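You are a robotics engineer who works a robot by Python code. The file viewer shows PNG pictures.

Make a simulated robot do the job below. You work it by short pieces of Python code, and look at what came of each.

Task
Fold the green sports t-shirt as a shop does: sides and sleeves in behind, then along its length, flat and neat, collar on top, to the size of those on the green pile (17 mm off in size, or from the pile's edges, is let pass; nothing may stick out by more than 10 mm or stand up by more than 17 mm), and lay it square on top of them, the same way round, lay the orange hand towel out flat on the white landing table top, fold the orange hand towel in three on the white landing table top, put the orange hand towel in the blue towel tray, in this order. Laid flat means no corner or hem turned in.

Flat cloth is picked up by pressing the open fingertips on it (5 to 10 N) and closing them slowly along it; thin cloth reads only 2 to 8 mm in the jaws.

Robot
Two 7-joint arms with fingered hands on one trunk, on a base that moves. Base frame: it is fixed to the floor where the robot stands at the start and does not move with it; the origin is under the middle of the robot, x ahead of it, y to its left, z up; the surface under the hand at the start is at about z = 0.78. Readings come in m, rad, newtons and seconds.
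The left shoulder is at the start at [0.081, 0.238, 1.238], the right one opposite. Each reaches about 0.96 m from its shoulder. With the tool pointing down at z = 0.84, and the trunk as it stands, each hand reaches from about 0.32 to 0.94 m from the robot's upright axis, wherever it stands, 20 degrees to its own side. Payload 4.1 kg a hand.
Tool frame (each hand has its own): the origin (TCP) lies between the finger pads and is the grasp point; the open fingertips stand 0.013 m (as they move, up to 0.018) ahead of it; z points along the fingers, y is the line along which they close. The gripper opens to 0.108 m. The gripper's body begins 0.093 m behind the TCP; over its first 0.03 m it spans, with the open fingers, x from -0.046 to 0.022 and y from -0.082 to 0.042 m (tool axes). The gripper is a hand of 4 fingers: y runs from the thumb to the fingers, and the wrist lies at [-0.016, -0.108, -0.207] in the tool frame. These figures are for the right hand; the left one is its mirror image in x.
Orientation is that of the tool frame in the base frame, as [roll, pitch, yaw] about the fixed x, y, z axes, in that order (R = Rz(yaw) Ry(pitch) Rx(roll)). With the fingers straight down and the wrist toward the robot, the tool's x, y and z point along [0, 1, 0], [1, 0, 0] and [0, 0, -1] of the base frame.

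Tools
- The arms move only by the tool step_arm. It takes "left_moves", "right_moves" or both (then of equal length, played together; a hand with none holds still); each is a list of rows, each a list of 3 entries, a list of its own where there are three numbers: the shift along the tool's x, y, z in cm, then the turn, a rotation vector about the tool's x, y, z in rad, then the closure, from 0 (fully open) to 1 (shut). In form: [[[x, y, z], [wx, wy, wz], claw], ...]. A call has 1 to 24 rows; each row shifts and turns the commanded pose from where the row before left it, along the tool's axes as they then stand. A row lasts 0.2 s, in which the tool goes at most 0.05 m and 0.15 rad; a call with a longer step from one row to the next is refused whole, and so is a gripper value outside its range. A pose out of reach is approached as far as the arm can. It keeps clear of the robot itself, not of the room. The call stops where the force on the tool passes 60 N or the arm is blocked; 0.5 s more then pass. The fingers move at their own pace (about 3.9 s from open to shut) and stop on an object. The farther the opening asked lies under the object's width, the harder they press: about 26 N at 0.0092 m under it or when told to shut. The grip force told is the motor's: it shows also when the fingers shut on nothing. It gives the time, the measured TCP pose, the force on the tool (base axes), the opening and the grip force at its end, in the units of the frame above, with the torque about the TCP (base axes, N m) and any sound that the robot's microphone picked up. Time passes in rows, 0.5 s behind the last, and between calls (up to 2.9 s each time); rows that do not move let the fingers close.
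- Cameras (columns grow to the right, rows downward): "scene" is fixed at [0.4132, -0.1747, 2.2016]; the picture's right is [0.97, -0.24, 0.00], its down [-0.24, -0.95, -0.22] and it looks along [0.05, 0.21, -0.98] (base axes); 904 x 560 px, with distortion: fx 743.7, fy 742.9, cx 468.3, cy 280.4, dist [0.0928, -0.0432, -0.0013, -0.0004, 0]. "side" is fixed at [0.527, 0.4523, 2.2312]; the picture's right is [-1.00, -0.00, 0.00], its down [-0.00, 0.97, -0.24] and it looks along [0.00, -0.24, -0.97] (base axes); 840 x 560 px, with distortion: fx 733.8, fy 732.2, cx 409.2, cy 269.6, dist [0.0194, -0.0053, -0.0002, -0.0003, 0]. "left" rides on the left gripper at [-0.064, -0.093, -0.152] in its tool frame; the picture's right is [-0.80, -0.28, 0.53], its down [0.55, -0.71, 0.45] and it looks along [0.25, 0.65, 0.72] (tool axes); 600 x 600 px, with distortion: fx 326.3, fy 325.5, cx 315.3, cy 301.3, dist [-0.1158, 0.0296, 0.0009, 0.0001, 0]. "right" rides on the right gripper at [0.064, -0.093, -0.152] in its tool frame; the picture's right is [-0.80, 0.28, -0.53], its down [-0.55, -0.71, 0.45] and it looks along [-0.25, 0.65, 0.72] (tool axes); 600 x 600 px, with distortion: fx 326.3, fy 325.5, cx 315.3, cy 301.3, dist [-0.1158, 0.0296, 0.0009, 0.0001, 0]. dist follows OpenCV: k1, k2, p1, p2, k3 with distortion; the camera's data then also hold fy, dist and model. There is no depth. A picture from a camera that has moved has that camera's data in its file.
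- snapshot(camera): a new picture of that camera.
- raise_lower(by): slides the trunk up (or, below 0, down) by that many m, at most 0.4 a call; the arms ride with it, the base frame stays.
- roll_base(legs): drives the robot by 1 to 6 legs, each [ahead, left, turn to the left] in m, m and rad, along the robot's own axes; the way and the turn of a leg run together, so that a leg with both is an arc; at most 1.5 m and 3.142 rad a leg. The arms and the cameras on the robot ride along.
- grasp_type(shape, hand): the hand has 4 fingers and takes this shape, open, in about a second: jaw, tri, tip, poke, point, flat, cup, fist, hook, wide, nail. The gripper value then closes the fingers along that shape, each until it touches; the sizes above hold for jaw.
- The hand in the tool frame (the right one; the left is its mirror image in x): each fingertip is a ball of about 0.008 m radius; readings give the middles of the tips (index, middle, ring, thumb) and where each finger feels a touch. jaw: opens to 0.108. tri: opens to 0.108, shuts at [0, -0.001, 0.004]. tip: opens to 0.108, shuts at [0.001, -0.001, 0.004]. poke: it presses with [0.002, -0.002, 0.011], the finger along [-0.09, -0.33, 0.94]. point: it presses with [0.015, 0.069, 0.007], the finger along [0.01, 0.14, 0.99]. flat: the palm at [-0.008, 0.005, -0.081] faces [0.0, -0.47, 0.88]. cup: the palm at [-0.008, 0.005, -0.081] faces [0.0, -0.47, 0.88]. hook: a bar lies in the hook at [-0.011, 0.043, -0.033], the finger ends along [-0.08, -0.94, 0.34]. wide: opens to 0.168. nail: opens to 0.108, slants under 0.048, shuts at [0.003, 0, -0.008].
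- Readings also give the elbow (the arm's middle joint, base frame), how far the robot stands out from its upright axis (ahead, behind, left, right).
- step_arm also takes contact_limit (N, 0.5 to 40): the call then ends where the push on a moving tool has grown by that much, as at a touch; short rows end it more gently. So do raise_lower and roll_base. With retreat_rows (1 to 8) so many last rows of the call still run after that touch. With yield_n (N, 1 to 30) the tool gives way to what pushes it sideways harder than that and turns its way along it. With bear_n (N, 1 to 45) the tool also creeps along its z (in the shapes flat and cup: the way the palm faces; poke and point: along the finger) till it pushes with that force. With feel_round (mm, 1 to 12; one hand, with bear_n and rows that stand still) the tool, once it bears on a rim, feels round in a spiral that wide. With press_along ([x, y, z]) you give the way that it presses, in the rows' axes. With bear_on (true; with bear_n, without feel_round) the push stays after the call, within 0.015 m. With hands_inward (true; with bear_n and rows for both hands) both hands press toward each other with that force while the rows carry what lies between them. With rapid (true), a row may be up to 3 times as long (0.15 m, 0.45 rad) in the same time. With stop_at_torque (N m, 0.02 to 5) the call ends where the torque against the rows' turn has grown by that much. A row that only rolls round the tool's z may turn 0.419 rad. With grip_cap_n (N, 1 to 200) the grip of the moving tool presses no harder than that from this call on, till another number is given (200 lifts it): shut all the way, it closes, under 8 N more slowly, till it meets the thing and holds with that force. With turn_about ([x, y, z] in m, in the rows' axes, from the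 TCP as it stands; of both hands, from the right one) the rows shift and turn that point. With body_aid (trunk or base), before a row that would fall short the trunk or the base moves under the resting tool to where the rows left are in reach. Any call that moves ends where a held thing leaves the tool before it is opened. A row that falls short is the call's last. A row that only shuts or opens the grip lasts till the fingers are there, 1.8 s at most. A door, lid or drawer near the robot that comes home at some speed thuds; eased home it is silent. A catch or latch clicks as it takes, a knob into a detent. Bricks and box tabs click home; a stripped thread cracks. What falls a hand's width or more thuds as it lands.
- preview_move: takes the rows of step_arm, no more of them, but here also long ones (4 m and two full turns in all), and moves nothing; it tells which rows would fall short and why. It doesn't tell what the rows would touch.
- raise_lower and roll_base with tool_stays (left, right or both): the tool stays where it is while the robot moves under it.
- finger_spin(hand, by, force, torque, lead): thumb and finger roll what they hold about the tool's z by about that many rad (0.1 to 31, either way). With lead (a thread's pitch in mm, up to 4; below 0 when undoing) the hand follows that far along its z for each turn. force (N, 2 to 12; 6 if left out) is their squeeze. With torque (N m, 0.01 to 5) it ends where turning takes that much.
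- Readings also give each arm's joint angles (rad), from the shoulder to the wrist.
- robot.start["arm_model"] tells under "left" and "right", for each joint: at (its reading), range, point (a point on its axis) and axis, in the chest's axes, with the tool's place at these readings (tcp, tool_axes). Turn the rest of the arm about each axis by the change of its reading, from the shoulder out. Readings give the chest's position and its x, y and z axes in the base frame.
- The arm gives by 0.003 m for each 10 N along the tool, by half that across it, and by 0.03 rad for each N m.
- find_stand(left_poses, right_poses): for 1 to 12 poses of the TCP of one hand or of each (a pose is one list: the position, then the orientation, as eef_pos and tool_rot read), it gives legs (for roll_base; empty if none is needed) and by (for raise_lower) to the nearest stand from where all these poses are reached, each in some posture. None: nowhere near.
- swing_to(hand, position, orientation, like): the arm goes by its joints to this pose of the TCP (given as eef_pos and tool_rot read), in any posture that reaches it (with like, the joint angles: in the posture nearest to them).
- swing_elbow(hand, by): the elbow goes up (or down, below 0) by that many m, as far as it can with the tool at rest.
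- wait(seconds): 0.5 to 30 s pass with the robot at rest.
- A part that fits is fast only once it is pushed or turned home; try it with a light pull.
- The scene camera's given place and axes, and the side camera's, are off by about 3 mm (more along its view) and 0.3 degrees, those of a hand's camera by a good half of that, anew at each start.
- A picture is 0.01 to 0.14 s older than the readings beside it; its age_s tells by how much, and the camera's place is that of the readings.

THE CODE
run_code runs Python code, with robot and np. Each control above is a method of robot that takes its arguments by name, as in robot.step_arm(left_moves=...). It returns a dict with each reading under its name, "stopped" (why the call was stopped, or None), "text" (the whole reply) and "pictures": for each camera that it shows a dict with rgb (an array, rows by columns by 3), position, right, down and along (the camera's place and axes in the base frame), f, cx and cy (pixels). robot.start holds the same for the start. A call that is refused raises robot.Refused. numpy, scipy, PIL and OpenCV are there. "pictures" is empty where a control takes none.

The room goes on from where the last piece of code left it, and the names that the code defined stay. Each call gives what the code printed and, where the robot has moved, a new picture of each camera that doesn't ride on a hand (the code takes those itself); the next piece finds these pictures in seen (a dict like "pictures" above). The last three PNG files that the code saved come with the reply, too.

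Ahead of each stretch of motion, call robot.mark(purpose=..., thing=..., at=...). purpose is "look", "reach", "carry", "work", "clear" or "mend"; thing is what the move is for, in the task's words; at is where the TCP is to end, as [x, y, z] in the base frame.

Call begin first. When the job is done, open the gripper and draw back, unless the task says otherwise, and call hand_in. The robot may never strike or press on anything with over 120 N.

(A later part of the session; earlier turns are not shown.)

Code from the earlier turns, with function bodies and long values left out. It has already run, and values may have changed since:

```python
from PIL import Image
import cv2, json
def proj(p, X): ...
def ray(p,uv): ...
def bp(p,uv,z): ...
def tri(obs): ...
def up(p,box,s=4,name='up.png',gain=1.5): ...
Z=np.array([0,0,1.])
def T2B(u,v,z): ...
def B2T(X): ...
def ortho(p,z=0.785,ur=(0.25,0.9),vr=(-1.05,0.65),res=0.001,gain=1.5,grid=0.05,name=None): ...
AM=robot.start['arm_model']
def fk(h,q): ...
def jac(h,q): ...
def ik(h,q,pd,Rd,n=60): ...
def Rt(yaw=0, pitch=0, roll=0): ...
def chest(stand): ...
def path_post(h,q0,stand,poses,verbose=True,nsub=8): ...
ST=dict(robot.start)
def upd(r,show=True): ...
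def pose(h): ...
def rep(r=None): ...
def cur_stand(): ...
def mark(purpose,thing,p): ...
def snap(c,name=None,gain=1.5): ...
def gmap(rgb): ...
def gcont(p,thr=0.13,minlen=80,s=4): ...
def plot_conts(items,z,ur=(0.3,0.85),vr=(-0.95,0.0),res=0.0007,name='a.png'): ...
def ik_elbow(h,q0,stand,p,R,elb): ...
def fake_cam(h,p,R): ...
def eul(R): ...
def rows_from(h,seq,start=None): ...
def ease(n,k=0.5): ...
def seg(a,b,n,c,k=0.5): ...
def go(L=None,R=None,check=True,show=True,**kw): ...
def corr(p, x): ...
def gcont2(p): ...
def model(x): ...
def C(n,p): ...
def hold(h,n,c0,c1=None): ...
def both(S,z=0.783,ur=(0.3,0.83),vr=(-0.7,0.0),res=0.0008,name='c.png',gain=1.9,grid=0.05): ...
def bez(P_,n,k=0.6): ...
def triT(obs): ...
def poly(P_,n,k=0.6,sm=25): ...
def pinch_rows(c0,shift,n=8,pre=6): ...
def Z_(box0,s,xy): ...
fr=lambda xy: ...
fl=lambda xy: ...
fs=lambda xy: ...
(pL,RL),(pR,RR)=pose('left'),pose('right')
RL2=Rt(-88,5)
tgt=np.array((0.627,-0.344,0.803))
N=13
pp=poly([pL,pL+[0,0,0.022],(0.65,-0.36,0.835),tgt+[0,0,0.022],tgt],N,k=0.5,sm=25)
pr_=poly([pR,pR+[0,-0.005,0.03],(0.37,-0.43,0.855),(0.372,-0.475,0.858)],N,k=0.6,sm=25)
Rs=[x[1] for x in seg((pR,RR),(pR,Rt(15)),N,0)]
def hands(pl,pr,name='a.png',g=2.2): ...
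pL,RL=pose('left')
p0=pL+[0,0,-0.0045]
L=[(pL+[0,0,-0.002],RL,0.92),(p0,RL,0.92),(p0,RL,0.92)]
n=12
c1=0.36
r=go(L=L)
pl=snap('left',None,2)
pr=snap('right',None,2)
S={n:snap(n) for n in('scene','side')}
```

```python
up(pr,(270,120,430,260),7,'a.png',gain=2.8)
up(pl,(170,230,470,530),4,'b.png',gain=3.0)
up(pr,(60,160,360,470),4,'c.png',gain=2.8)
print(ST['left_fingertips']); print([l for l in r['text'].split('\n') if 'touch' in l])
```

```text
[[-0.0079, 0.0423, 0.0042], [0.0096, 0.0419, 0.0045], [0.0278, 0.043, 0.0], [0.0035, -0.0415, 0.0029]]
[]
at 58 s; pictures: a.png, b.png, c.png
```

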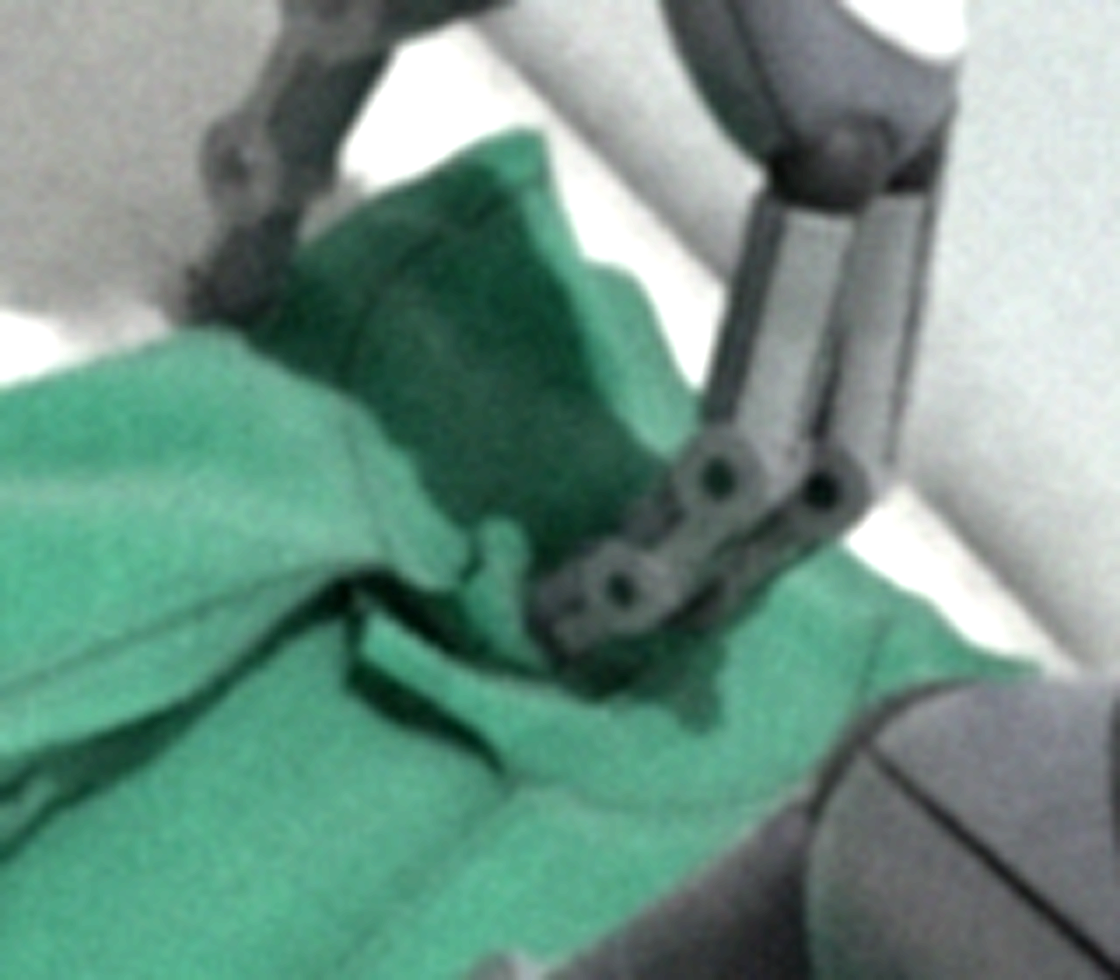

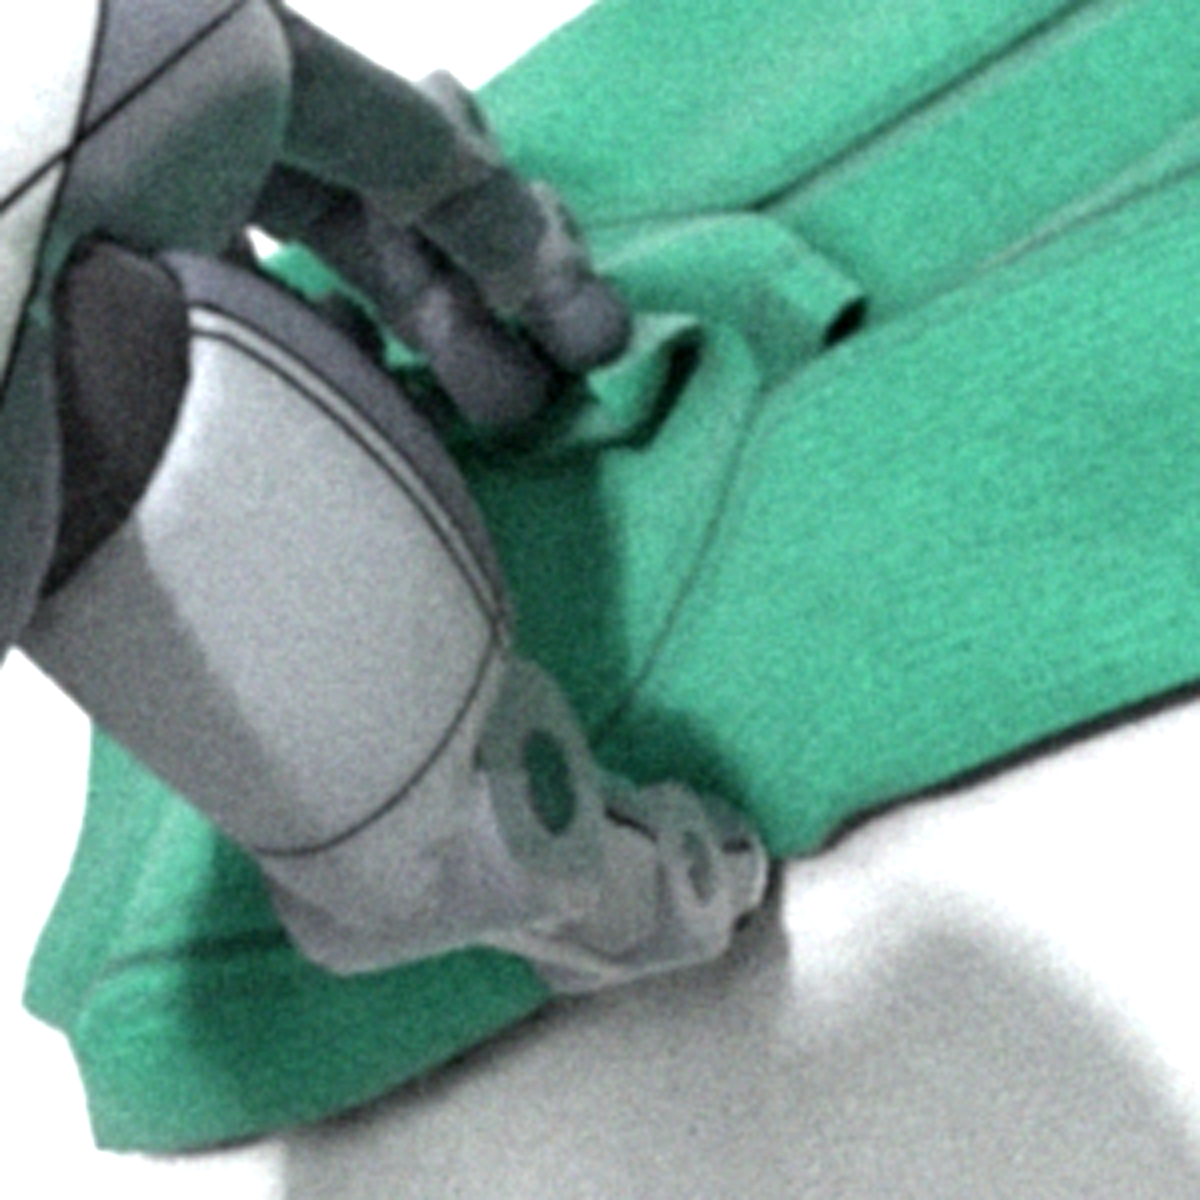

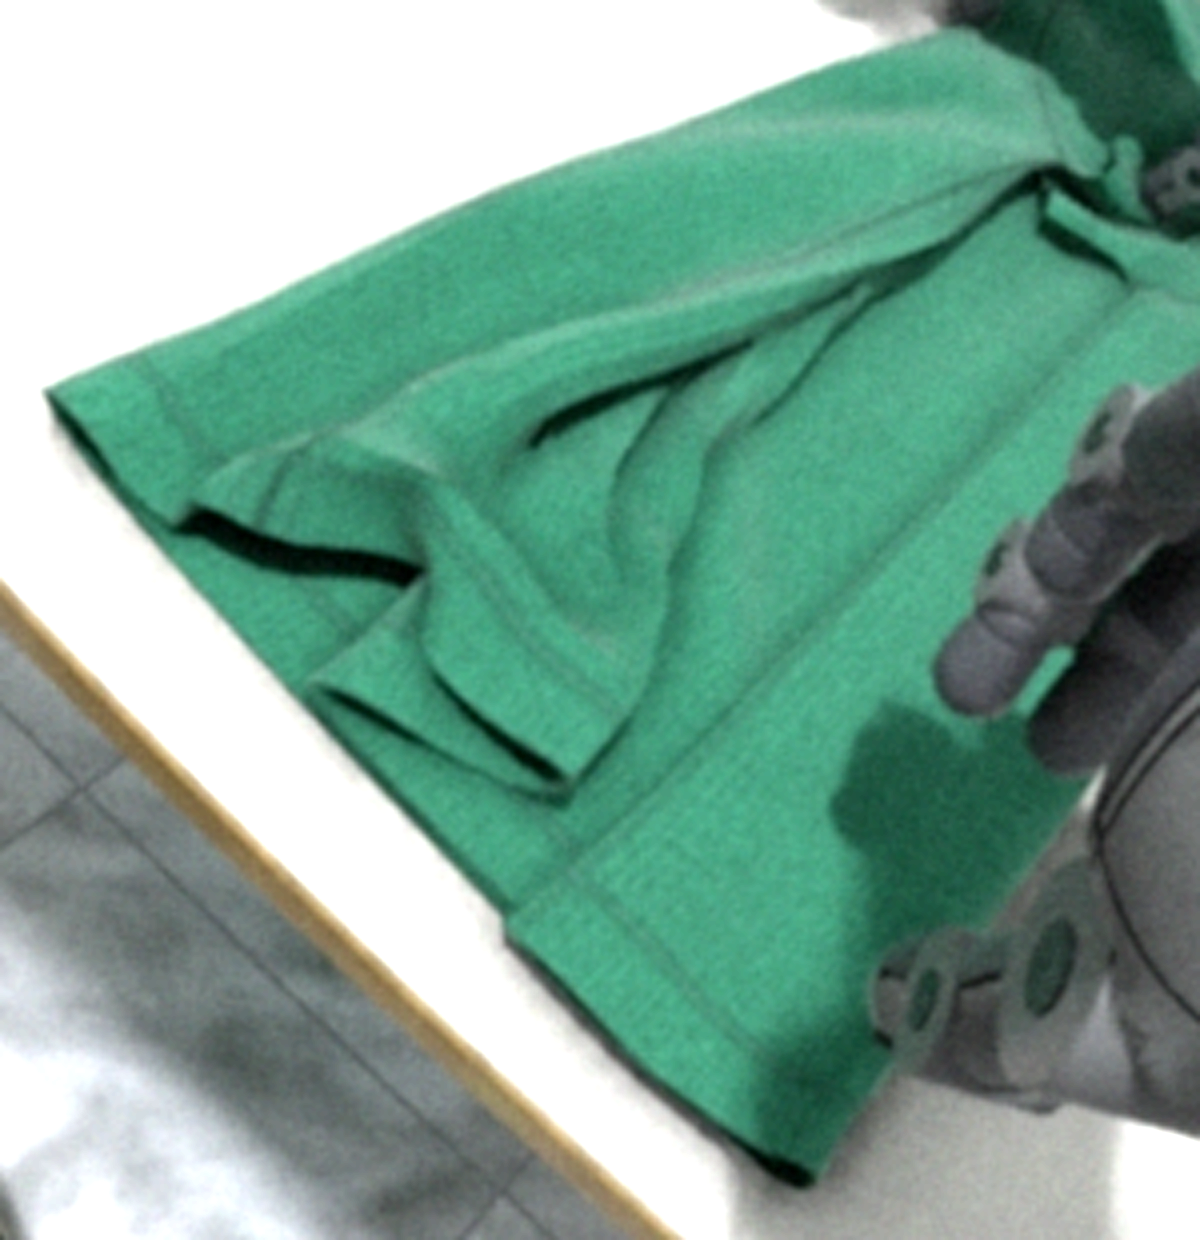

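```python
pL,RL=pose('left')
mark('mend','green sports t-shirt',(0.64,-0.345,0.87))
pp=poly([pL,pL+[0,0,0.035],(0.64,-0.345,0.87)],7,k=0.7,sm=25)
r=go(L=[(p,RL,0.55) for p in pp][:1] and [(p,RL,0.36 if i<3 else 0.55) for i,p in enumerate(pp)])
pl=snap('left',None,2);pr=snap('right',None,2);hands(pl,pr)
S={n:snap(n) for n in('scene','side')}
both(S,z=0.79,gain=2.2,vr=(-0.6,-0.1),res=0.0006)
up(pr,(270,110,440,260),7,'b.png',gain=2.8)
```

```text
left p [ 0.6395 -0.3451  0.8699] yaw -88.0 z [ 0.   -0.09 -1.  ] F [-1.4  0.3 -1. ] w 0.0473 gf 0.1 elb [0.43 0.04 0.99] q [ 0.64  0.56 -0.58  1.77  1.15 -1.24 -0.4 ]
right p [ 0.372  -0.4753  0.8582] yaw 14.9 z [-0. -0. -1.] F [ 1.3 -0.6 -0.2] w 0.0329 gf 0.1 elb [ 0.08 -0.79  1.  ] q [ 0.43  0.84 -1.13  2.49  0.21 -1.38  0.95]
t 60.4 base [-0.001 -0.251] hd -17.0 chest z 1.2348 out [0.7, 0.29, 0.48, 0.57]
{"left joints allow a turn about the tool's z of": [2.967, -2.443]}
at 60 s; pictures: scene, side, a.png, c.png, b.png
```

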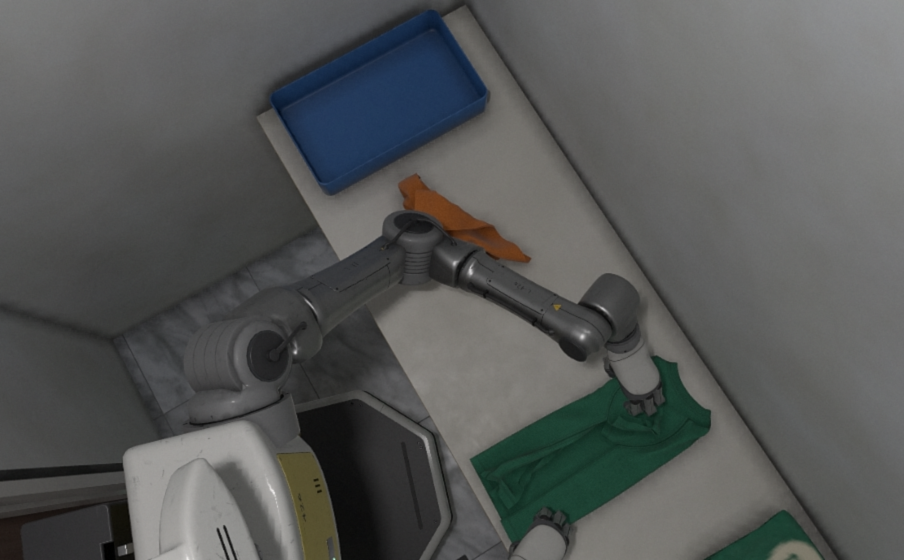

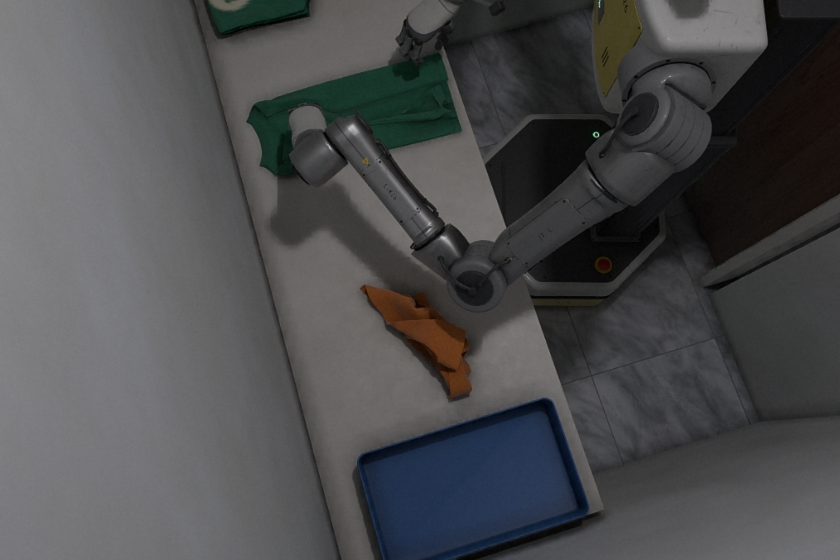

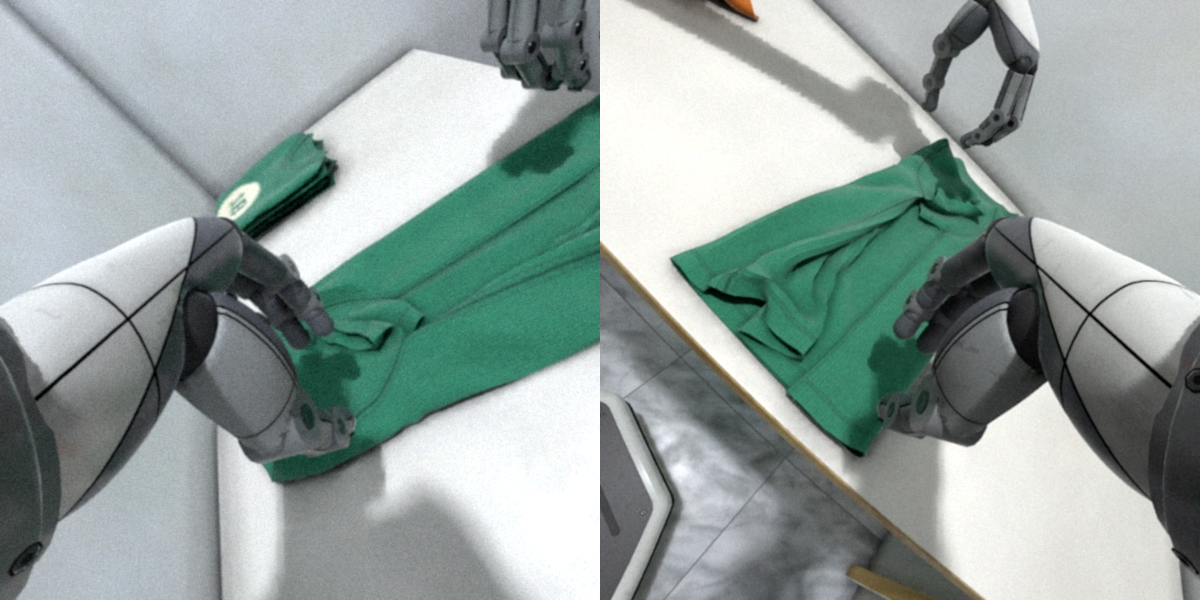

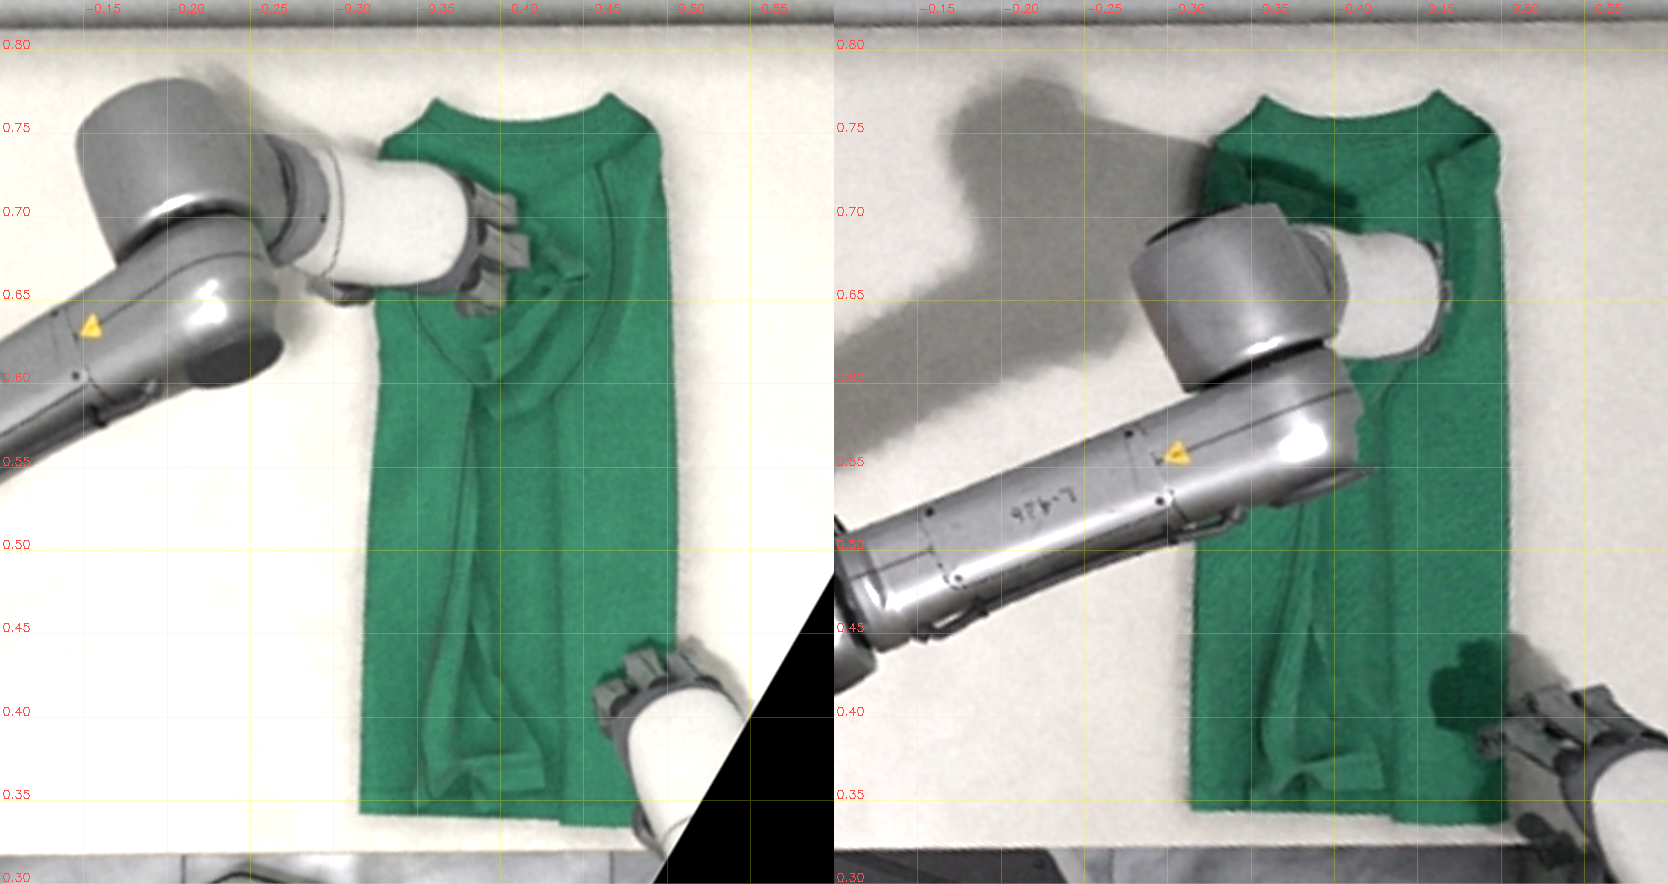

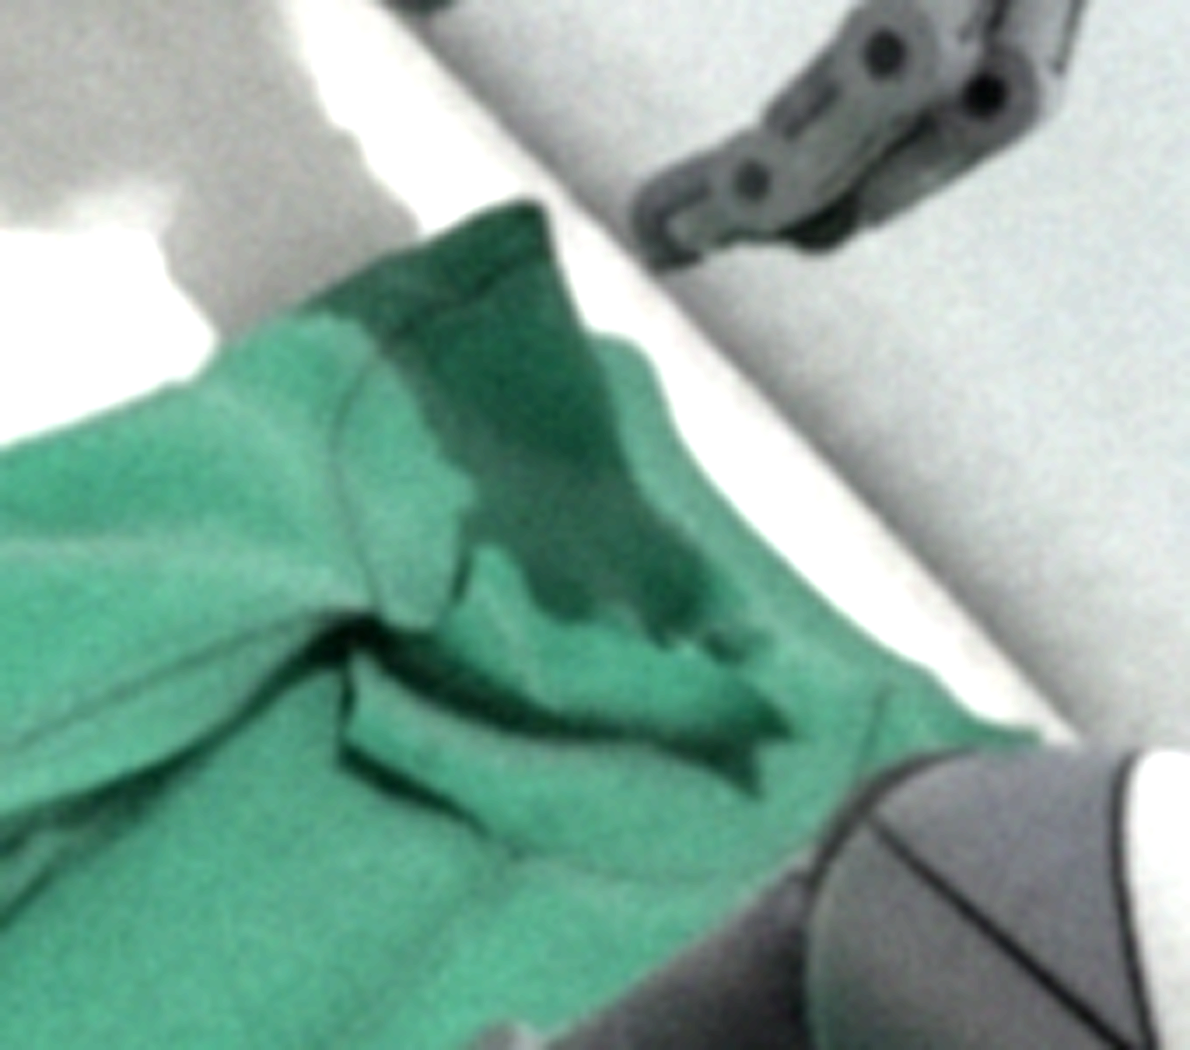

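```python
def swivel_scan(h,stand,p,R,qseeds,n=16,verbose=True):
    c,Rc=chest(stand); out=[]; rg=np.array(AM[h]['range'])
    sh=Rc@np.array(AM[h]['point'][1])+c; wr=np.array(p)+R@np.array([-0.016 if h=='right' else 0.016,-0.108,-0.207])
    ax=(wr-sh)/np.linalg.norm(wr-sh); dn=-Z+ax*(ax@Z); dn/=np.linalg.norm(dn); sd=np.cross(ax,dn)*(1 if h=='right' else -1)
    if (sd@Rc[:,1])*(1 if h=='left' else -1)<0: sd=-sd
    for a in np.radians(np.arange(0,171,20)):
        e=(sh+wr)/2+0.3*(dn*np.cos(a)+sd*np.sin(a))
        for q0 in qseeds:
            q,err=ik_elbow(h,q0,stand,p,R,e)
            if err<1e-3:
                pts=fk(h,q)[2]@Rc.T+c
                if not any(np.abs(q-o[0]).max()<0.1 for o in out):
                    out.append((q,pts[3]))
                    if verbose: print('  sw %3d'%np.degrees(a),np.round(q,2),'elb',np.round(pts[3],2),'margin %.2f'%np.min(np.minimum(q-rg[:,0],rg[:,1]-q)))
    return out
st=cur_stand(); print(st)
for yaw in(-70,-88):
    print('right pick yaw',yaw)
    swivel_scan('right',st,(0.365,-0.49,0.795),Rt(yaw),[[1.2,0.5,-1.8,2.0,-0.5,-1.4,2.3]])
```

```text
(np.float64(-0.0005611915692001427), np.float64(-0.2511050876904382), np.float64(-17.001070456591577), 1.2348)
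right pick yaw -70
right pick yaw -88
at 60 s; pictures: none, as the robot has not moved
```

```python
def all_post(h,stand,p,R,n=60,seed=0,verbose=True):
    rng=np.random.default_rng(seed); rg=np.array(AM[h]['range']); c,Rc=chest(stand); out=[]
    for i in range(n):
        q0=rg[:,0]+(rg[:,1]-rg[:,0])*rng.random(7); q0[:4]=[rng.uniform(0,2.2),rng.uniform(0,1.4),rng.uniform(-2.4,0),rng.uniform(1,2.3)]
        q,e=ik(h,q0,Rc.T@(np.array(p)-c),Rc.T@R,n=80)
        if e<1e-3 and not any(np.abs(q-o).max()<0.25 for o in out): out.append(q)
    out.sort(key=lambda q:(np.sign(q[5]),fk(h,q)[2][3][2]))
    if verbose:
        for q in out: print('  ',np.round(q,2),'elb',np.round(Rc@fk(h,q)[2][3]+c,2),'margin %.2f'%np.min(np.minimum(q-rg[:,0],rg[:,1]-q)))
    return out
for st_ in [cur_stand(),(0.0,-0.2,-45,1.2)]:
  for yaw in(-70,-88):
    print(np.round(st_,2),'right pick yaw',yaw)
    all_post('right',st_,(0.365,-0.49,0.795),Rt(yaw),n=40)
```

```text
[ -0.    -0.25 -17.     1.23] right pick yaw -70
   [-0.12 -0.19 -0.64  1.98 -0.9  -1.83  1.2 ] elb [ 0.01 -0.41  0.86] margin 0.18
   [ 1.69  0.31 -2.37  2.32  0.98 -1.36 -2.83] elb [ 0.4  -0.59  1.27] margin 0.17
   [-0.06 -0.05 -0.46  2.29  2.37  1.97 -2.2 ] elb [ 0.02 -0.47  0.85] margin 0.04
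   [-0.23 -0.33 -0.34  2.3   2.2   1.68 -2.43] elb [-0.   -0.36  0.87] margin 0.07
   [ 1.33  0.5  -1.81  2.   -2.2   1.74 -0.3 ] elb [ 0.35 -0.68  1.17] margin 0.26
   [ 1.71  0.25 -2.23  1.96 -1.95  1.29 -0.03] elb [ 0.4  -0.56  1.27] margin 0.34
[ -0.    -0.25 -17.     1.23] right pick yaw -88
   [-0.05 -0.25 -0.59  1.87 -0.96 -1.97  1.44] elb [ 0.04 -0.4   0.86] margin 0.03
   [ 1.42  0.47 -2.04  2.26  1.15 -1.67 -2.83] elb [ 0.37 -0.67  1.19] margin 0.17
   [ 1.78  0.23 -2.37  2.25  1.27 -1.19 -2.68] elb [ 0.4  -0.55  1.3 ] margin 0.20
   [-0.12 -0.31 -0.37  2.22  2.07  1.92 -2.14] elb [ 0.03 -0.38  0.87] margin 0.09
   [ 1.12  0.52 -1.55  1.91 -2.19  1.97 -0.25] elb [ 0.32 -0.7   1.1 ] margin 0.03
   [ 1.34  0.47 -1.8   1.89 -2.01  1.74 -0.1 ] elb [ 0.36 -0.67  1.17] margin 0.27
   [ 1.79  0.17 -2.33  1.85 -1.65  1.12  0.07] elb [ 0.4  -0.53  1.29] margin 0.23
[  0.   -0.2 -45.    1.2] right pick yaw -70
   [ 0.3  -0.12 -1.    1.81 -0.51 -1.98  1.3 ] elb [ 0.03 -0.45  0.84] margin 0.03
   [ 1.18  0.28 -1.71  2.06  0.65 -1.92  2.5 ] elb [ 0.15 -0.69  1.06] margin 0.09
   [ 2.31 -0.29 -2.51  2.08  1.06 -0.64 -2.9 ] elb [ 0.27 -0.4   1.34] margin 0.06
   [ 0.24 -0.15 -0.67  2.03  2.54  1.96 -2.28] elb [ 0.02 -0.44  0.84] margin 0.05
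   [ 1.13  0.26 -1.36  1.82 -2.57  1.94 -1.07] elb [ 0.14 -0.68  1.04] margin 0.07
   [ 1.61  0.17 -1.83  1.75 -2.12  1.51 -0.66] elb [ 0.22 -0.64  1.2 ] margin 0.49
   [ 1.96 -0.03 -2.16  1.71 -1.84  1.09 -0.46] elb [ 0.26 -0.54  1.3 ] margin 0.37
[  0.   -0.2 -45.    1.2] right pick yaw -88
   [ 1.28  0.21 -1.71  1.98  0.93 -1.94  2.85] elb [ 0.18 -0.67  1.09] margin 0.06
   [ 0.14 -0.35 -0.61  1.95  2.21  1.96 -2.21] elb [ 0.04 -0.37  0.85] margin 0.05
   [ 1.25  0.19 -1.46  1.67 -2.33  1.95 -0.72] elb [ 0.18 -0.66  1.08] margin 0.05
   [ 1.6   0.13 -1.81  1.62 -1.96  1.59 -0.49] elb [ 0.23 -0.63  1.19] margin 0.41
at 60 s; pictures: none, as the robot has not moved
```

```python
st=cur_stand()
qB,e=ik_elbow('right',[1.5,0.4,-2.0,1.9,-1.9,1.5,0.0],st,(0.365,-0.49,0.85),Rt(-85,-5),(0.40,-0.60,1.27)); print(np.round(qB,2),e)
def pair(cen,ang,half,yl,yr,pl=0,pr=0):
    # ang: heading of the line from right hand to left hand
    d=np.array([np.cos(np.radians(ang)),np.sin(np.radians(ang)),0]); cen=np.array(cen,float)
    return (cen+half*d,Rt(ang-90+yl,pl)),(cen-half*d,Rt(ang-90+yr,pr))
for A in(90,105):
    print('=== A',A)
    n=np.array([np.cos(np.radians(A-90)),np.sin(np.radians(A-90)),0]); F=np.array((0.70 if A>90 else 0.72,-0.37,0))
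    seq1=[pair((0.547,-0.49,0.795),0,0.182,6,5),pair((0.547,-0.44,0.90),15,0.182,6,5),pair((0.54,-0.40,0.98),50,0.182,6,5),pair(F-0.2*n+[0,0,1.03],A,0.182,6,5)]
    qL=path_post('left',ST['left_joint angles'],st,[s[0] for s in seq1])[-1]; qR=path_post('right',qB,st,[s[1] for s in seq1])[-1]
    st2=st[:3]+(st[3]+0.14,)
    seq2=[pair(F-0.2*n+[0,0,1.17],A,0.182,6,5),pair(F+[0,0,0.975],A,0.182,6,5),pair(F-0.175*n+[0,0,0.803],A,0.182,6,5)]
    qL=path_post('left',qL,st2,[s[0] for s in seq2])[-1]; qR=path_post('right',qR,st2,[s[1] for s in seq2])[-1]
    seq3=[pair(F-0.092*n+[0,0,0.80],A-90,0.067,-15,10)]
    qL=path_post('left',qL,st,[s[0] for s in seq3])[-1]; qR=path_post('right',qR,st,[s[1] for s in seq3])[-1]
```

```text
[ 1.72  0.45 -2.08  2.01 -1.77  1.34 -0.04] 6.621590373058061e-06
=== A 90
left [ 0.729 -0.49   0.795] err 0.0001 q [ 1.01  0.17 -0.71  0.85  1.14 -1.02 -0.64] elb [ 0.47 -0.16  1.05] wr [ 0.73 -0.38  1.  ]
left [ 0.723 -0.393  0.9  ] err 0.0000 q [ 0.84  0.44 -0.62  1.5   0.94 -1.25 -0.1 ] elb [ 0.47 -0.04  1.03] wr [ 0.7  -0.29  1.11]
left [ 0.657 -0.261  0.98 ] err 0.0000 q [ 0.62  0.61 -0.47  2.1   0.61 -1.65  0.61] elb [0.43 0.06 0.99] wr [ 0.58 -0.19  1.19]
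left [ 0.52  -0.188  1.03 ] err 0.0565 q [ 1.01  1.04 -1.01  2.46  0.89 -1.91  1.85] elb [0.49 0.13 1.17] wr [ 0.47 -0.21  1.24]
right [ 0.365 -0.49   0.795] err 0.0001 q [ 1.63  0.32 -2.14  1.88 -1.82  1.38  0.01] elb [ 0.4  -0.59  1.25] wr [ 0.34 -0.38  1.  ]
right [ 0.371 -0.487  0.9  ] err 0.0000 q [ 1.86  0.43 -2.07  2.12 -1.82  1.39 -0.15] elb [ 0.38 -0.6   1.36] wr [ 0.32 -0.39  1.11]
right [ 0.423 -0.539  0.98 ] err 0.0000 q [ 2.1   0.76 -2.18  2.26 -2.1   1.09 -0.77] elb [ 0.3  -0.68  1.46] wr [ 0.33 -0.49  1.19]
right [ 0.52  -0.552  1.03 ] err 0.0000 q [ 2.27  0.82 -2.46  1.95 -1.98  0.3  -1.66] elb [ 0.25 -0.68  1.51] wr [ 0.41 -0.58  1.24]
left [ 0.52  -0.188  1.17 ] err 0.0565 q [ 1.01  1.04 -1.01  2.46  0.89 -1.91  1.85] elb [0.49 0.13 1.31] wr [ 0.47 -0.21  1.38]
left [ 0.72  -0.188  0.975] err 0.0000 q [ 0.81  0.93 -1.2   1.83  0.45 -1.33  1.63] elb [0.46 0.12 1.23] wr [ 0.61 -0.18  1.18]
left [ 0.545 -0.188  0.803] err 0.0000 q [ 0.47  0.79 -1.39  1.86 -0.03 -1.35  1.92] elb [0.38 0.13 1.12] wr [ 0.44 -0.18  1.01]
right [ 0.52  -0.552  1.17 ] err 0.0000 q [ 2.27  0.82 -2.46  1.95 -1.98  0.3  -1.66] elb [ 0.25 -0.68  1.65] wr [ 0.41 -0.58  1.38]
right [ 0.72  -0.552  0.975] err 0.0001 q [ 1.55  0.51 -2.16  0.98 -1.24  0.28 -2.74] elb [ 0.37 -0.67  1.38] wr [ 0.61 -0.58  1.18]
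right [ 0.545 -0.552  0.803] err 0.0000 q [ 1.21  0.63 -1.9   1.43 -2.71  0.53 -1.59] elb [ 0.31 -0.73  1.28] wr [ 0.44 -0.58  1.01]
left [ 0.695 -0.37   0.8  ] err 0.0000 q [ 1.51  0.51 -2.45  1.07  0.41  0.67  1.07] elb [ 0.54 -0.1   1.22] wr [ 0.74 -0.27  1.01]
right [ 0.561 -0.37   0.8  ] err 0.0000 q [ 1.24  0.11 -1.38  1.16 -2.32  1.85 -0.77] elb [ 0.38 -0.55  1.11] wr [ 0.53 -0.27  1.01]
=== A 105
left [ 0.729 -0.49   0.795] err 0.0001 q [ 1.01  0.17 -0.71  0.85  1.14 -1.02 -0.64] elb [ 0.47 -0.16  1.05] wr [ 0.73 -0.38  1.  ]
left [ 0.723 -0.393  0.9  ] err 0.0000 q [ 0.84  0.44 -0.62  1.5   0.94 -1.25 -0.1 ] elb [ 0.47 -0.04  1.03] wr [ 0.7  -0.29  1.11]
left [ 0.657 -0.261  0.98 ] err 0.0000 q [ 0.62  0.61 -0.47  2.1   0.61 -1.65  0.61] elb [0.43 0.06 0.99] wr [ 0.58 -0.19  1.19]
left [ 0.46  -0.246  1.03 ] err 0.0644 q [ 1.53  0.8  -1.45  2.45  1.32 -1.96  2.61] elb [ 0.54 -0.02  1.29] wr [ 0.41 -0.33  1.24]
right [ 0.365 -0.49   0.795] err 0.0001 q [ 1.63  0.32 -2.14  1.88 -1.82  1.38  0.01] elb [ 0.4  -0.59  1.25] wr [ 0.34 -0.38  1.  ]
right [ 0.371 -0.487  0.9  ] err 0.0000 q [ 1.86  0.43 -2.07  2.12 -1.82  1.39 -0.15] elb [ 0.38 -0.6   1.36] wr [ 0.32 -0.39  1.11]
right [ 0.423 -0.539  0.98 ] err 0.0000 q [ 2.1   0.76 -2.18  2.26 -2.1   1.09 -0.77] elb [ 0.3  -0.68  1.46] wr [ 0.33 -0.49  1.19]
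right [ 0.554 -0.598  1.03 ] err 0.0000 q [ 1.88  1.13 -2.1   1.74 -1.3   0.39 -2.96] elb [ 0.21 -0.8   1.4 ] wr [ 0.46 -0.65  1.24]
left [ 0.46  -0.246  1.17 ] err 0.0563 q [ 1.53  0.81 -1.45  2.48  1.31 -1.97  2.63] elb [ 0.54 -0.01  1.43] wr [ 0.4  -0.32  1.38]
left [ 0.653 -0.194  0.975] err 0.0000 q [ 1.18  0.97 -1.74  2.04  0.59 -1.44  2.28] elb [0.51 0.09 1.33] wr [ 0.55 -0.22  1.18]
left [ 0.484 -0.239  0.803] err 0.0000 q [ 0.87  0.62 -1.92  1.94  0.28 -1.62  2.6 ] elb [0.47 0.02 1.17] wr [ 0.38 -0.26  1.01]
right [ 0.554 -0.598  1.17 ] err 0.0000 q [ 1.88  1.13 -2.1   1.74 -1.3   0.39 -2.96] elb [ 0.21 -0.8   1.54] wr [ 0.46 -0.65  1.38]
right [ 0.747 -0.546  0.975] err 0.0387 q [ 1.27  0.56 -1.47  0.95 -1.75  0.56 -2.97] elb [ 0.34 -0.7   1.3 ] wr [ 0.62 -0.57  1.18]
right [ 0.578 -0.591  0.803] err 0.0020 q [ 1.16  0.66 -1.97  1.1  -1.57  0.07 -2.97] elb [ 0.29 -0.75  1.26] wr [ 0.48 -0.64  1.01]
left [ 0.676 -0.376  0.8  ] err 0.0001 q [ 1.42  0.65 -2.17  1.23 -0.    0.36  1.49] elb [ 0.54 -0.05  1.21] wr [ 0.69 -0.27  1.01]
right [ 0.546 -0.411  0.8  ] err 0.0000 q [ 1.13  0.28 -1.29  1.45 -2.52  1.85 -1.  ] elb [ 0.35 -0.62  1.08] wr [ 0.49 -0.32  1.01]
at 60 s; pictures: none, as the robot has not moved
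```

```python
def run_seq(qL,qR,steps):
    for st_,l,r_ in steps:
        qL=path_post('left',qL,st_,[l])[-1]; qR=path_post('right',qR,st_,[r_])[-1]
    return qL,qR
st=cur_stand(); up_=st[:3]+(st[3]+0.17,)
qB,e=ik_elbow('right',[1.5,0.4,-2.0,1.9,-1.9,1.5,0.0],st,(0.365,-0.49,0.85),Rt(-85,-5),(0.36,-0.68,1.17)); print(np.round(qB,2),e)
F=np.array((0.72,-0.36,0)); n=np.array([1.,0,0])
steps=[(st,*pair((0.547,-0.49,0.795),0,0.182,0,5)),(st,*pair((0.547,-0.44,0.90),15,0.182,-5,5)),(st,*pair((0.54,-0.40,0.97),50,0.182,-12,5)),(st,*pair(F-0.19*n+[0,0,1.0],90,0.182,-22,5)),
(up_,*pair(F-0.19*n+[0,0,1.17],90,0.182,-22,5)),(up_,*pair(F+[0,0,0.975],90,0.182,-12,5)),(up_,*pair(F-0.175*n+[0,0,0.803],90,0.182,-10,5)),
(st,*pair(F-0.092*n+[0,0,0.80],0,0.067,-10,15)),(st,*pair(F-0.092*n+[0,0,0.93],30,0.067,-15,10)),(st,*pair((0.58,-0.45,1.05),80,0.067,-20,5))]
qL,qR=run_seq(ST['left_joint angles'],qB,steps)
print('pile')
st3=(0.0,-0.52,-17,1.27)
qL,qR=run_seq(qL,qR,[(st3,*pair((0.56,-0.762,1.07),90,0.067,-25,0,15,15)),(st3,*pair((0.765,-0.762,0.845),90,0.067,-25,0,15,15))])
```

```text
[ 1.35  0.6  -1.66  2.03 -1.99  1.78 -0.19] 5.778480172902013e-06
left [ 0.729 -0.49   0.795] err 0.0000 q [ 1.06  0.15 -0.7   0.73  1.24 -1.05 -0.82] elb [ 0.47 -0.18  1.07] wr [ 0.75 -0.38  1.  ]
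right [ 0.365 -0.49   0.795] err 0.0001 q [ 1.28  0.49 -1.75  1.91 -2.08  1.8  -0.17] elb [ 0.35 -0.68  1.15] wr [ 0.34 -0.38  1.  ]
left [ 0.723 -0.393  0.9  ] err 0.0000 q [ 0.89  0.46 -0.62  1.43  1.11 -1.26 -0.33] elb [ 0.49 -0.04  1.04] wr [ 0.72 -0.28  1.11]
right [ 0.371 -0.487  0.9  ] err 0.0000 q [ 1.49  0.58 -1.68  2.14 -2.    1.83 -0.33] elb [ 0.36 -0.69  1.24] wr [ 0.32 -0.39  1.11]
left [ 0.657 -0.261  0.97 ] err 0.0000 q [ 0.62  0.7  -0.46  2.06  0.85 -1.48  0.33] elb [0.44 0.08 1.01] wr [ 0.6  -0.17  1.18]
right [ 0.423 -0.539  0.97 ] err 0.0000 q [ 1.68  0.94 -1.72  2.27 -2.17  1.45 -1.03] elb [ 0.28 -0.77  1.34] wr [ 0.33 -0.49  1.18]
left [ 0.53  -0.178  1.   ] err 0.0377 q [ 0.48  0.82 -0.48  2.47  0.65 -1.8   0.98] elb [0.4  0.14 1.01] wr [ 0.48 -0.13  1.2 ]
right [ 0.53  -0.542  1.   ] err 0.0000 q [ 1.74  1.05 -1.79  1.93 -1.99  0.76 -2.02] elb [ 0.24 -0.8   1.37] wr [ 0.42 -0.57  1.21]
left [ 0.53  -0.178  1.17 ] err 0.0329 q [ 0.43  0.69 -0.4   2.48  0.57 -1.91  0.86] elb [0.38 0.11 1.14] wr [ 0.47 -0.13  1.37]
right [ 0.53  -0.542  1.17 ] err 0.0000 q [ 1.74  1.05 -1.79  1.93 -1.99  0.76 -2.02] elb [ 0.24 -0.8   1.54] wr [ 0.42 -0.57  1.38]
left [ 0.72  -0.178  0.975] err 0.0000 q [ 0.4   0.58 -0.52  1.75  0.28 -1.29  0.76] elb [0.37 0.08 1.11] wr [ 0.62 -0.14  1.18]
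right [ 0.72  -0.542  0.975] err 0.0001 q [ 1.37  0.52 -1.78  0.92 -1.64  0.45 -2.67] elb [ 0.35 -0.68  1.35] wr [ 0.61 -0.57  1.18]
left [ 0.545 -0.178  0.803] err 0.0000 q [-0.02  0.44 -0.66  1.74 -0.19 -1.03  0.96] elb [0.2  0.09 1.05] wr [ 0.44 -0.14  1.01]
right [ 0.545 -0.542  0.803] err 0.0000 q [ 1.05  0.62 -1.72  1.34 -2.69  0.54 -1.8 ] elb [ 0.29 -0.73  1.26] wr [ 0.44 -0.57  1.01]
left [ 0.695 -0.36   0.8  ] err 0.0000 q [ 1.    0.62 -1.09  1.3   1.64 -0.95 -0.81] elb [ 0.51 -0.01  1.09] wr [ 0.73 -0.26  1.01]
right [ 0.561 -0.36   0.8  ] err 0.0000 q [ 1.12  0.09 -1.19  1.23 -2.58  1.94 -0.94] elb [ 0.36 -0.55  1.07] wr [ 0.52 -0.26  1.01]
left [ 0.686 -0.326  0.93 ] err 0.0000 q [ 1.04  0.9  -1.09  1.78  1.3  -0.9   0.04] elb [0.51 0.08 1.15] wr [ 0.67 -0.22  1.14]
right [ 0.57  -0.393  0.93 ] err 0.0000 q [ 1.28  0.36 -1.16  1.61 -2.44  1.91 -1.26] elb [ 0.37 -0.63  1.15] wr [ 0.49 -0.32  1.14]
left [ 0.592 -0.384  1.05 ] err 0.0000 q [ 1.18  0.76 -1.06  2.18  0.81 -1.58  1.32] elb [0.53 0.01 1.17] wr [ 0.51 -0.32  1.26]
right [ 0.568 -0.516  1.05 ] err 0.0000 q [ 1.3   0.9  -1.02  1.84 -2.1   1.37 -2.15] elb [ 0.27 -0.8   1.24] wr [ 0.46 -0.52  1.26]
pile
left [ 0.56  -0.695  1.07 ] err 0.0000 q [ 1.14  0.62 -1.24  2.25  0.37 -1.7   1.54] elb [ 0.53 -0.3   1.17] wr [ 0.42 -0.61  1.24]
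right [ 0.56  -0.829  1.07 ] err 0.0000 q [ 1.15  1.08 -0.99  2.04 -2.34  1.12 -2.12] elb [ 0.2  -1.11  1.25] wr [ 0.4  -0.85  1.24]
left [ 0.765 -0.695  0.845] err 0.0000 q [ 0.97  0.51 -1.36  1.33  0.16 -0.85  1.45] elb [ 0.49 -0.31  1.09] wr [ 0.63 -0.61  1.02]
right [ 0.765 -0.829  0.845] err 0.0000 q [ 1.09  0.51 -1.18  0.94 -2.4   0.51 -2.46] elb [ 0.32 -0.97  1.14] wr [ 0.61 -0.85  1.02]
at 60 s; pictures: none, as the robot has not moved
```

```python
st=cur_stand()
qR0=ST['right_joint angles'];qL0=ST['left_joint angles']
print('--- A step, right hand turning inward')
F=np.array((0.64,-0.36,0)); n=np.array([1.,0,0])
s2=(-0.02,-0.33,12,st[3]+0.15)
steps=[(st,*pair((0.547,-0.49,0.795),0,0.182,0,170)),(st,*pair((0.547,-0.44,0.90),15,0.182,-3,165)),(st,*pair((0.52,-0.38,1.0),55,0.182,-15,150)),
(s2,*pair(F-0.19*n+[0,0,1.17],90,0.182,-18,145)),(s2,*pair(F+[0,0,0.975],90,0.182,-15,140)),(s2,*pair(F-0.175*n+[0,0,0.803],90,0.182,-10,150))]
qL,qR=run_seq(qL0,qR0,steps)
print('--- Cc pick')
for st_ in[(0,-0.25,-17,1.235),(0,-0.2,-35,1.235),(0,-0.15,-50,1.235)]:
  for yaw in(-60,-78):
    print(st_,yaw); o=all_post('right',st_,(0.49,-0.36,0.8),Rt(yaw),n=25,verbose=False); c,Rc=chest(st_); rg=np.array(AM['right']['range'])
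    for q in o:
        if q[5]<0: print('  ',np.round(q,2),'elb',np.round(Rc@fk('right',q)[2][3]+c,2),'margin %.2f'%np.min(np.minimum(q-rg[:,0],rg[:,1]-q)))
```

```text
--- A step, right hand turning inward
left [ 0.729 -0.49   0.795] err 0.0000 q [ 1.06  0.15 -0.7   0.73  1.24 -1.05 -0.82] elb [ 0.47 -0.18  1.07] wr [ 0.75 -0.38  1.  ]
right [ 0.365 -0.49   0.795] err 0.0000 q [ 0.91  1.06 -1.52  2.24  1.2  -0.63 -0.36] elb [ 0.16 -0.85  1.14] wr [ 0.36 -0.6   1.  ]
left [ 0.723 -0.393  0.9  ] err 0.0000 q [ 0.88  0.46 -0.62  1.44  1.08 -1.25 -0.29] elb [ 0.48 -0.04  1.04] wr [ 0.72 -0.28  1.11]
right [ 0.371 -0.487  0.9  ] err 0.0000 q [ 1.16  1.13 -1.45  2.34  1.61 -0.75 -0.57] elb [ 0.18 -0.85  1.22] wr [ 0.39 -0.6   1.11]
left [ 0.624 -0.231  1.   ] err 0.0000 q [ 0.58  0.77 -0.39  2.22  0.89 -1.57  0.42] elb [0.43 0.11 1.02] wr [ 0.57 -0.14  1.21]
right [ 0.416 -0.529  1.   ] err 0.0000 q [ 1.34  1.1  -1.26  2.07  2.2  -1.21 -1.2 ] elb [ 0.22 -0.83  1.27] wr [ 0.48 -0.62  1.21]
left [ 0.45  -0.178  1.17 ] err 0.0000 q [ 0.73  0.5  -0.72  2.48  0.63 -1.91  0.88] elb [0.26 0.1  1.15] wr [ 0.35 -0.13  1.38]
right [ 0.45  -0.542  1.17 ] err 0.0000 q [ 1.24  1.53 -1.22  2.2   2.34 -1.34 -1.51] elb [ 0.34 -0.85  1.46] wr [ 0.55 -0.59  1.38]
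left [ 0.64  -0.178  0.975] err 0.0000 q [ 0.71  0.36 -0.87  1.62  0.42 -1.21  0.62] elb [0.26 0.05 1.12] wr [ 0.54 -0.13  1.18]
right [ 0.64  -0.542  0.975] err 0.0000 q [ 1.08  0.99 -1.31  1.27  2.14 -1.42 -1.9 ] elb [ 0.45 -0.73  1.32] wr [ 0.73 -0.6   1.18]
left [ 0.465 -0.178  0.803] err 0.0000 q [ 0.23  0.39 -1.01  1.72 -0.05 -1.02  0.81] elb [0.09 0.05 1.03] wr [ 0.36 -0.14  1.01]
right [ 0.465 -0.542  0.803] err 0.0000 q [ 0.8   1.   -1.48  1.62  1.89 -1.05 -1.9 ] elb [ 0.4  -0.77  1.25] wr [ 0.57 -0.58  1.01]
--- Cc pick
(0, -0.25, -17, 1.235) -60
   [ 0.32 -0.2  -0.87  1.58 -0.57 -1.97  1.51] elb [ 0.16 -0.44  0.88] margin 0.04
   [ 1.23  0.25 -1.73  1.87  0.84 -1.86  2.73] elb [ 0.37 -0.6   1.1 ] margin 0.15
(0, -0.25, -17, 1.235) -78
(0, -0.2, -35, 1.235) -60
   [ 0.62 -0.15 -1.2   1.49 -0.12 -1.94  1.72] elb [ 0.16 -0.47  0.93] margin 0.07
   [ 0.79 -0.07 -1.35  1.56  0.14 -1.96  1.94] elb [ 0.19 -0.52  0.96] margin 0.05
   [ 1.03  0.01 -1.55  1.63  0.47 -1.9   2.23] elb [ 0.24 -0.56  1.02] margin 0.11
   [ 1.26  0.03 -1.73  1.68  0.73 -1.76  2.46] elb [ 0.28 -0.57  1.1 ] margin 0.25
(0, -0.2, -35, 1.235) -78
   [ 1.12 -0.05 -1.57  1.53  0.72 -1.97  2.56] elb [ 0.26 -0.54  1.05] margin 0.04
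   [ 2.02 -0.31 -2.26  1.59  1.65 -1.02  2.93] elb [ 0.32 -0.39  1.3 ] margin 0.07
(0, -0.15, -50, 1.235) -60
   [ 0.7  -0.28 -1.28  1.33 -0.07 -1.77  1.62] elb [ 0.13 -0.43  0.95] margin 0.12
   [ 1.04 -0.16 -1.55  1.44  0.4  -1.74  2.  ] elb [ 0.17 -0.5   1.03] margin 0.24
   [ 1.56 -0.17 -1.93  1.53  0.93 -1.4   2.44] elb [ 0.24 -0.51  1.18] margin 0.23
(0, -0.15, -50, 1.235) -78
   [ 0.95 -0.29 -1.44  1.26  0.33 -1.9   2.12] elb [ 0.17 -0.45  1.  ] margin 0.10
   [ 1.16 -0.24 -1.6   1.33  0.65 -1.82  2.33] elb [ 0.2  -0.48  1.06] margin 0.17
at 60 s; pictures: none, as the robot has not moved
```

```python
def multi(cam,n=6):
    ps=[snap(cam) for i in range(n)]; p=dict(ps[0]); p['rgb']=np.mean([q['rgb'].astype(np.float32) for q in ps],0); return p
def enh(p,box,s,name,lo=None,hi=None):
    x0,y0,x1,y1=box; a=np.asarray(p['rgb'],np.float32)[y0:y1,x0:x1]
    g=a[...,1]; m=(a[...,1]-a[...,0])>12
    hi_=np.percentile(g[m],99.5) if hi is None else hi; lo_=np.percentile(g[m],0.5)*0.7 if lo is None else lo
    a=np.clip((a-lo_*np.array([0.4,1,0.7]))/(hi_-lo_)*255,0,255)
    a=cv2.resize(a,None,fx=s,fy=s,interpolation=cv2.INTER_CUBIC); Image.fromarray(np.clip(a,0,255).astype(np.uint8)).save(name)
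mS=multi('scene');mL=multi('left');mR=multi('right')
enh(mS,(590,370,700,460),11,'a.png')
enh(mL,(280,260,460,410),7,'b.png')
enh(mS,(460,420,570,530),10,'c.png')
```

```text
at 60 s; pictures: a.png, b.png, c.png
```

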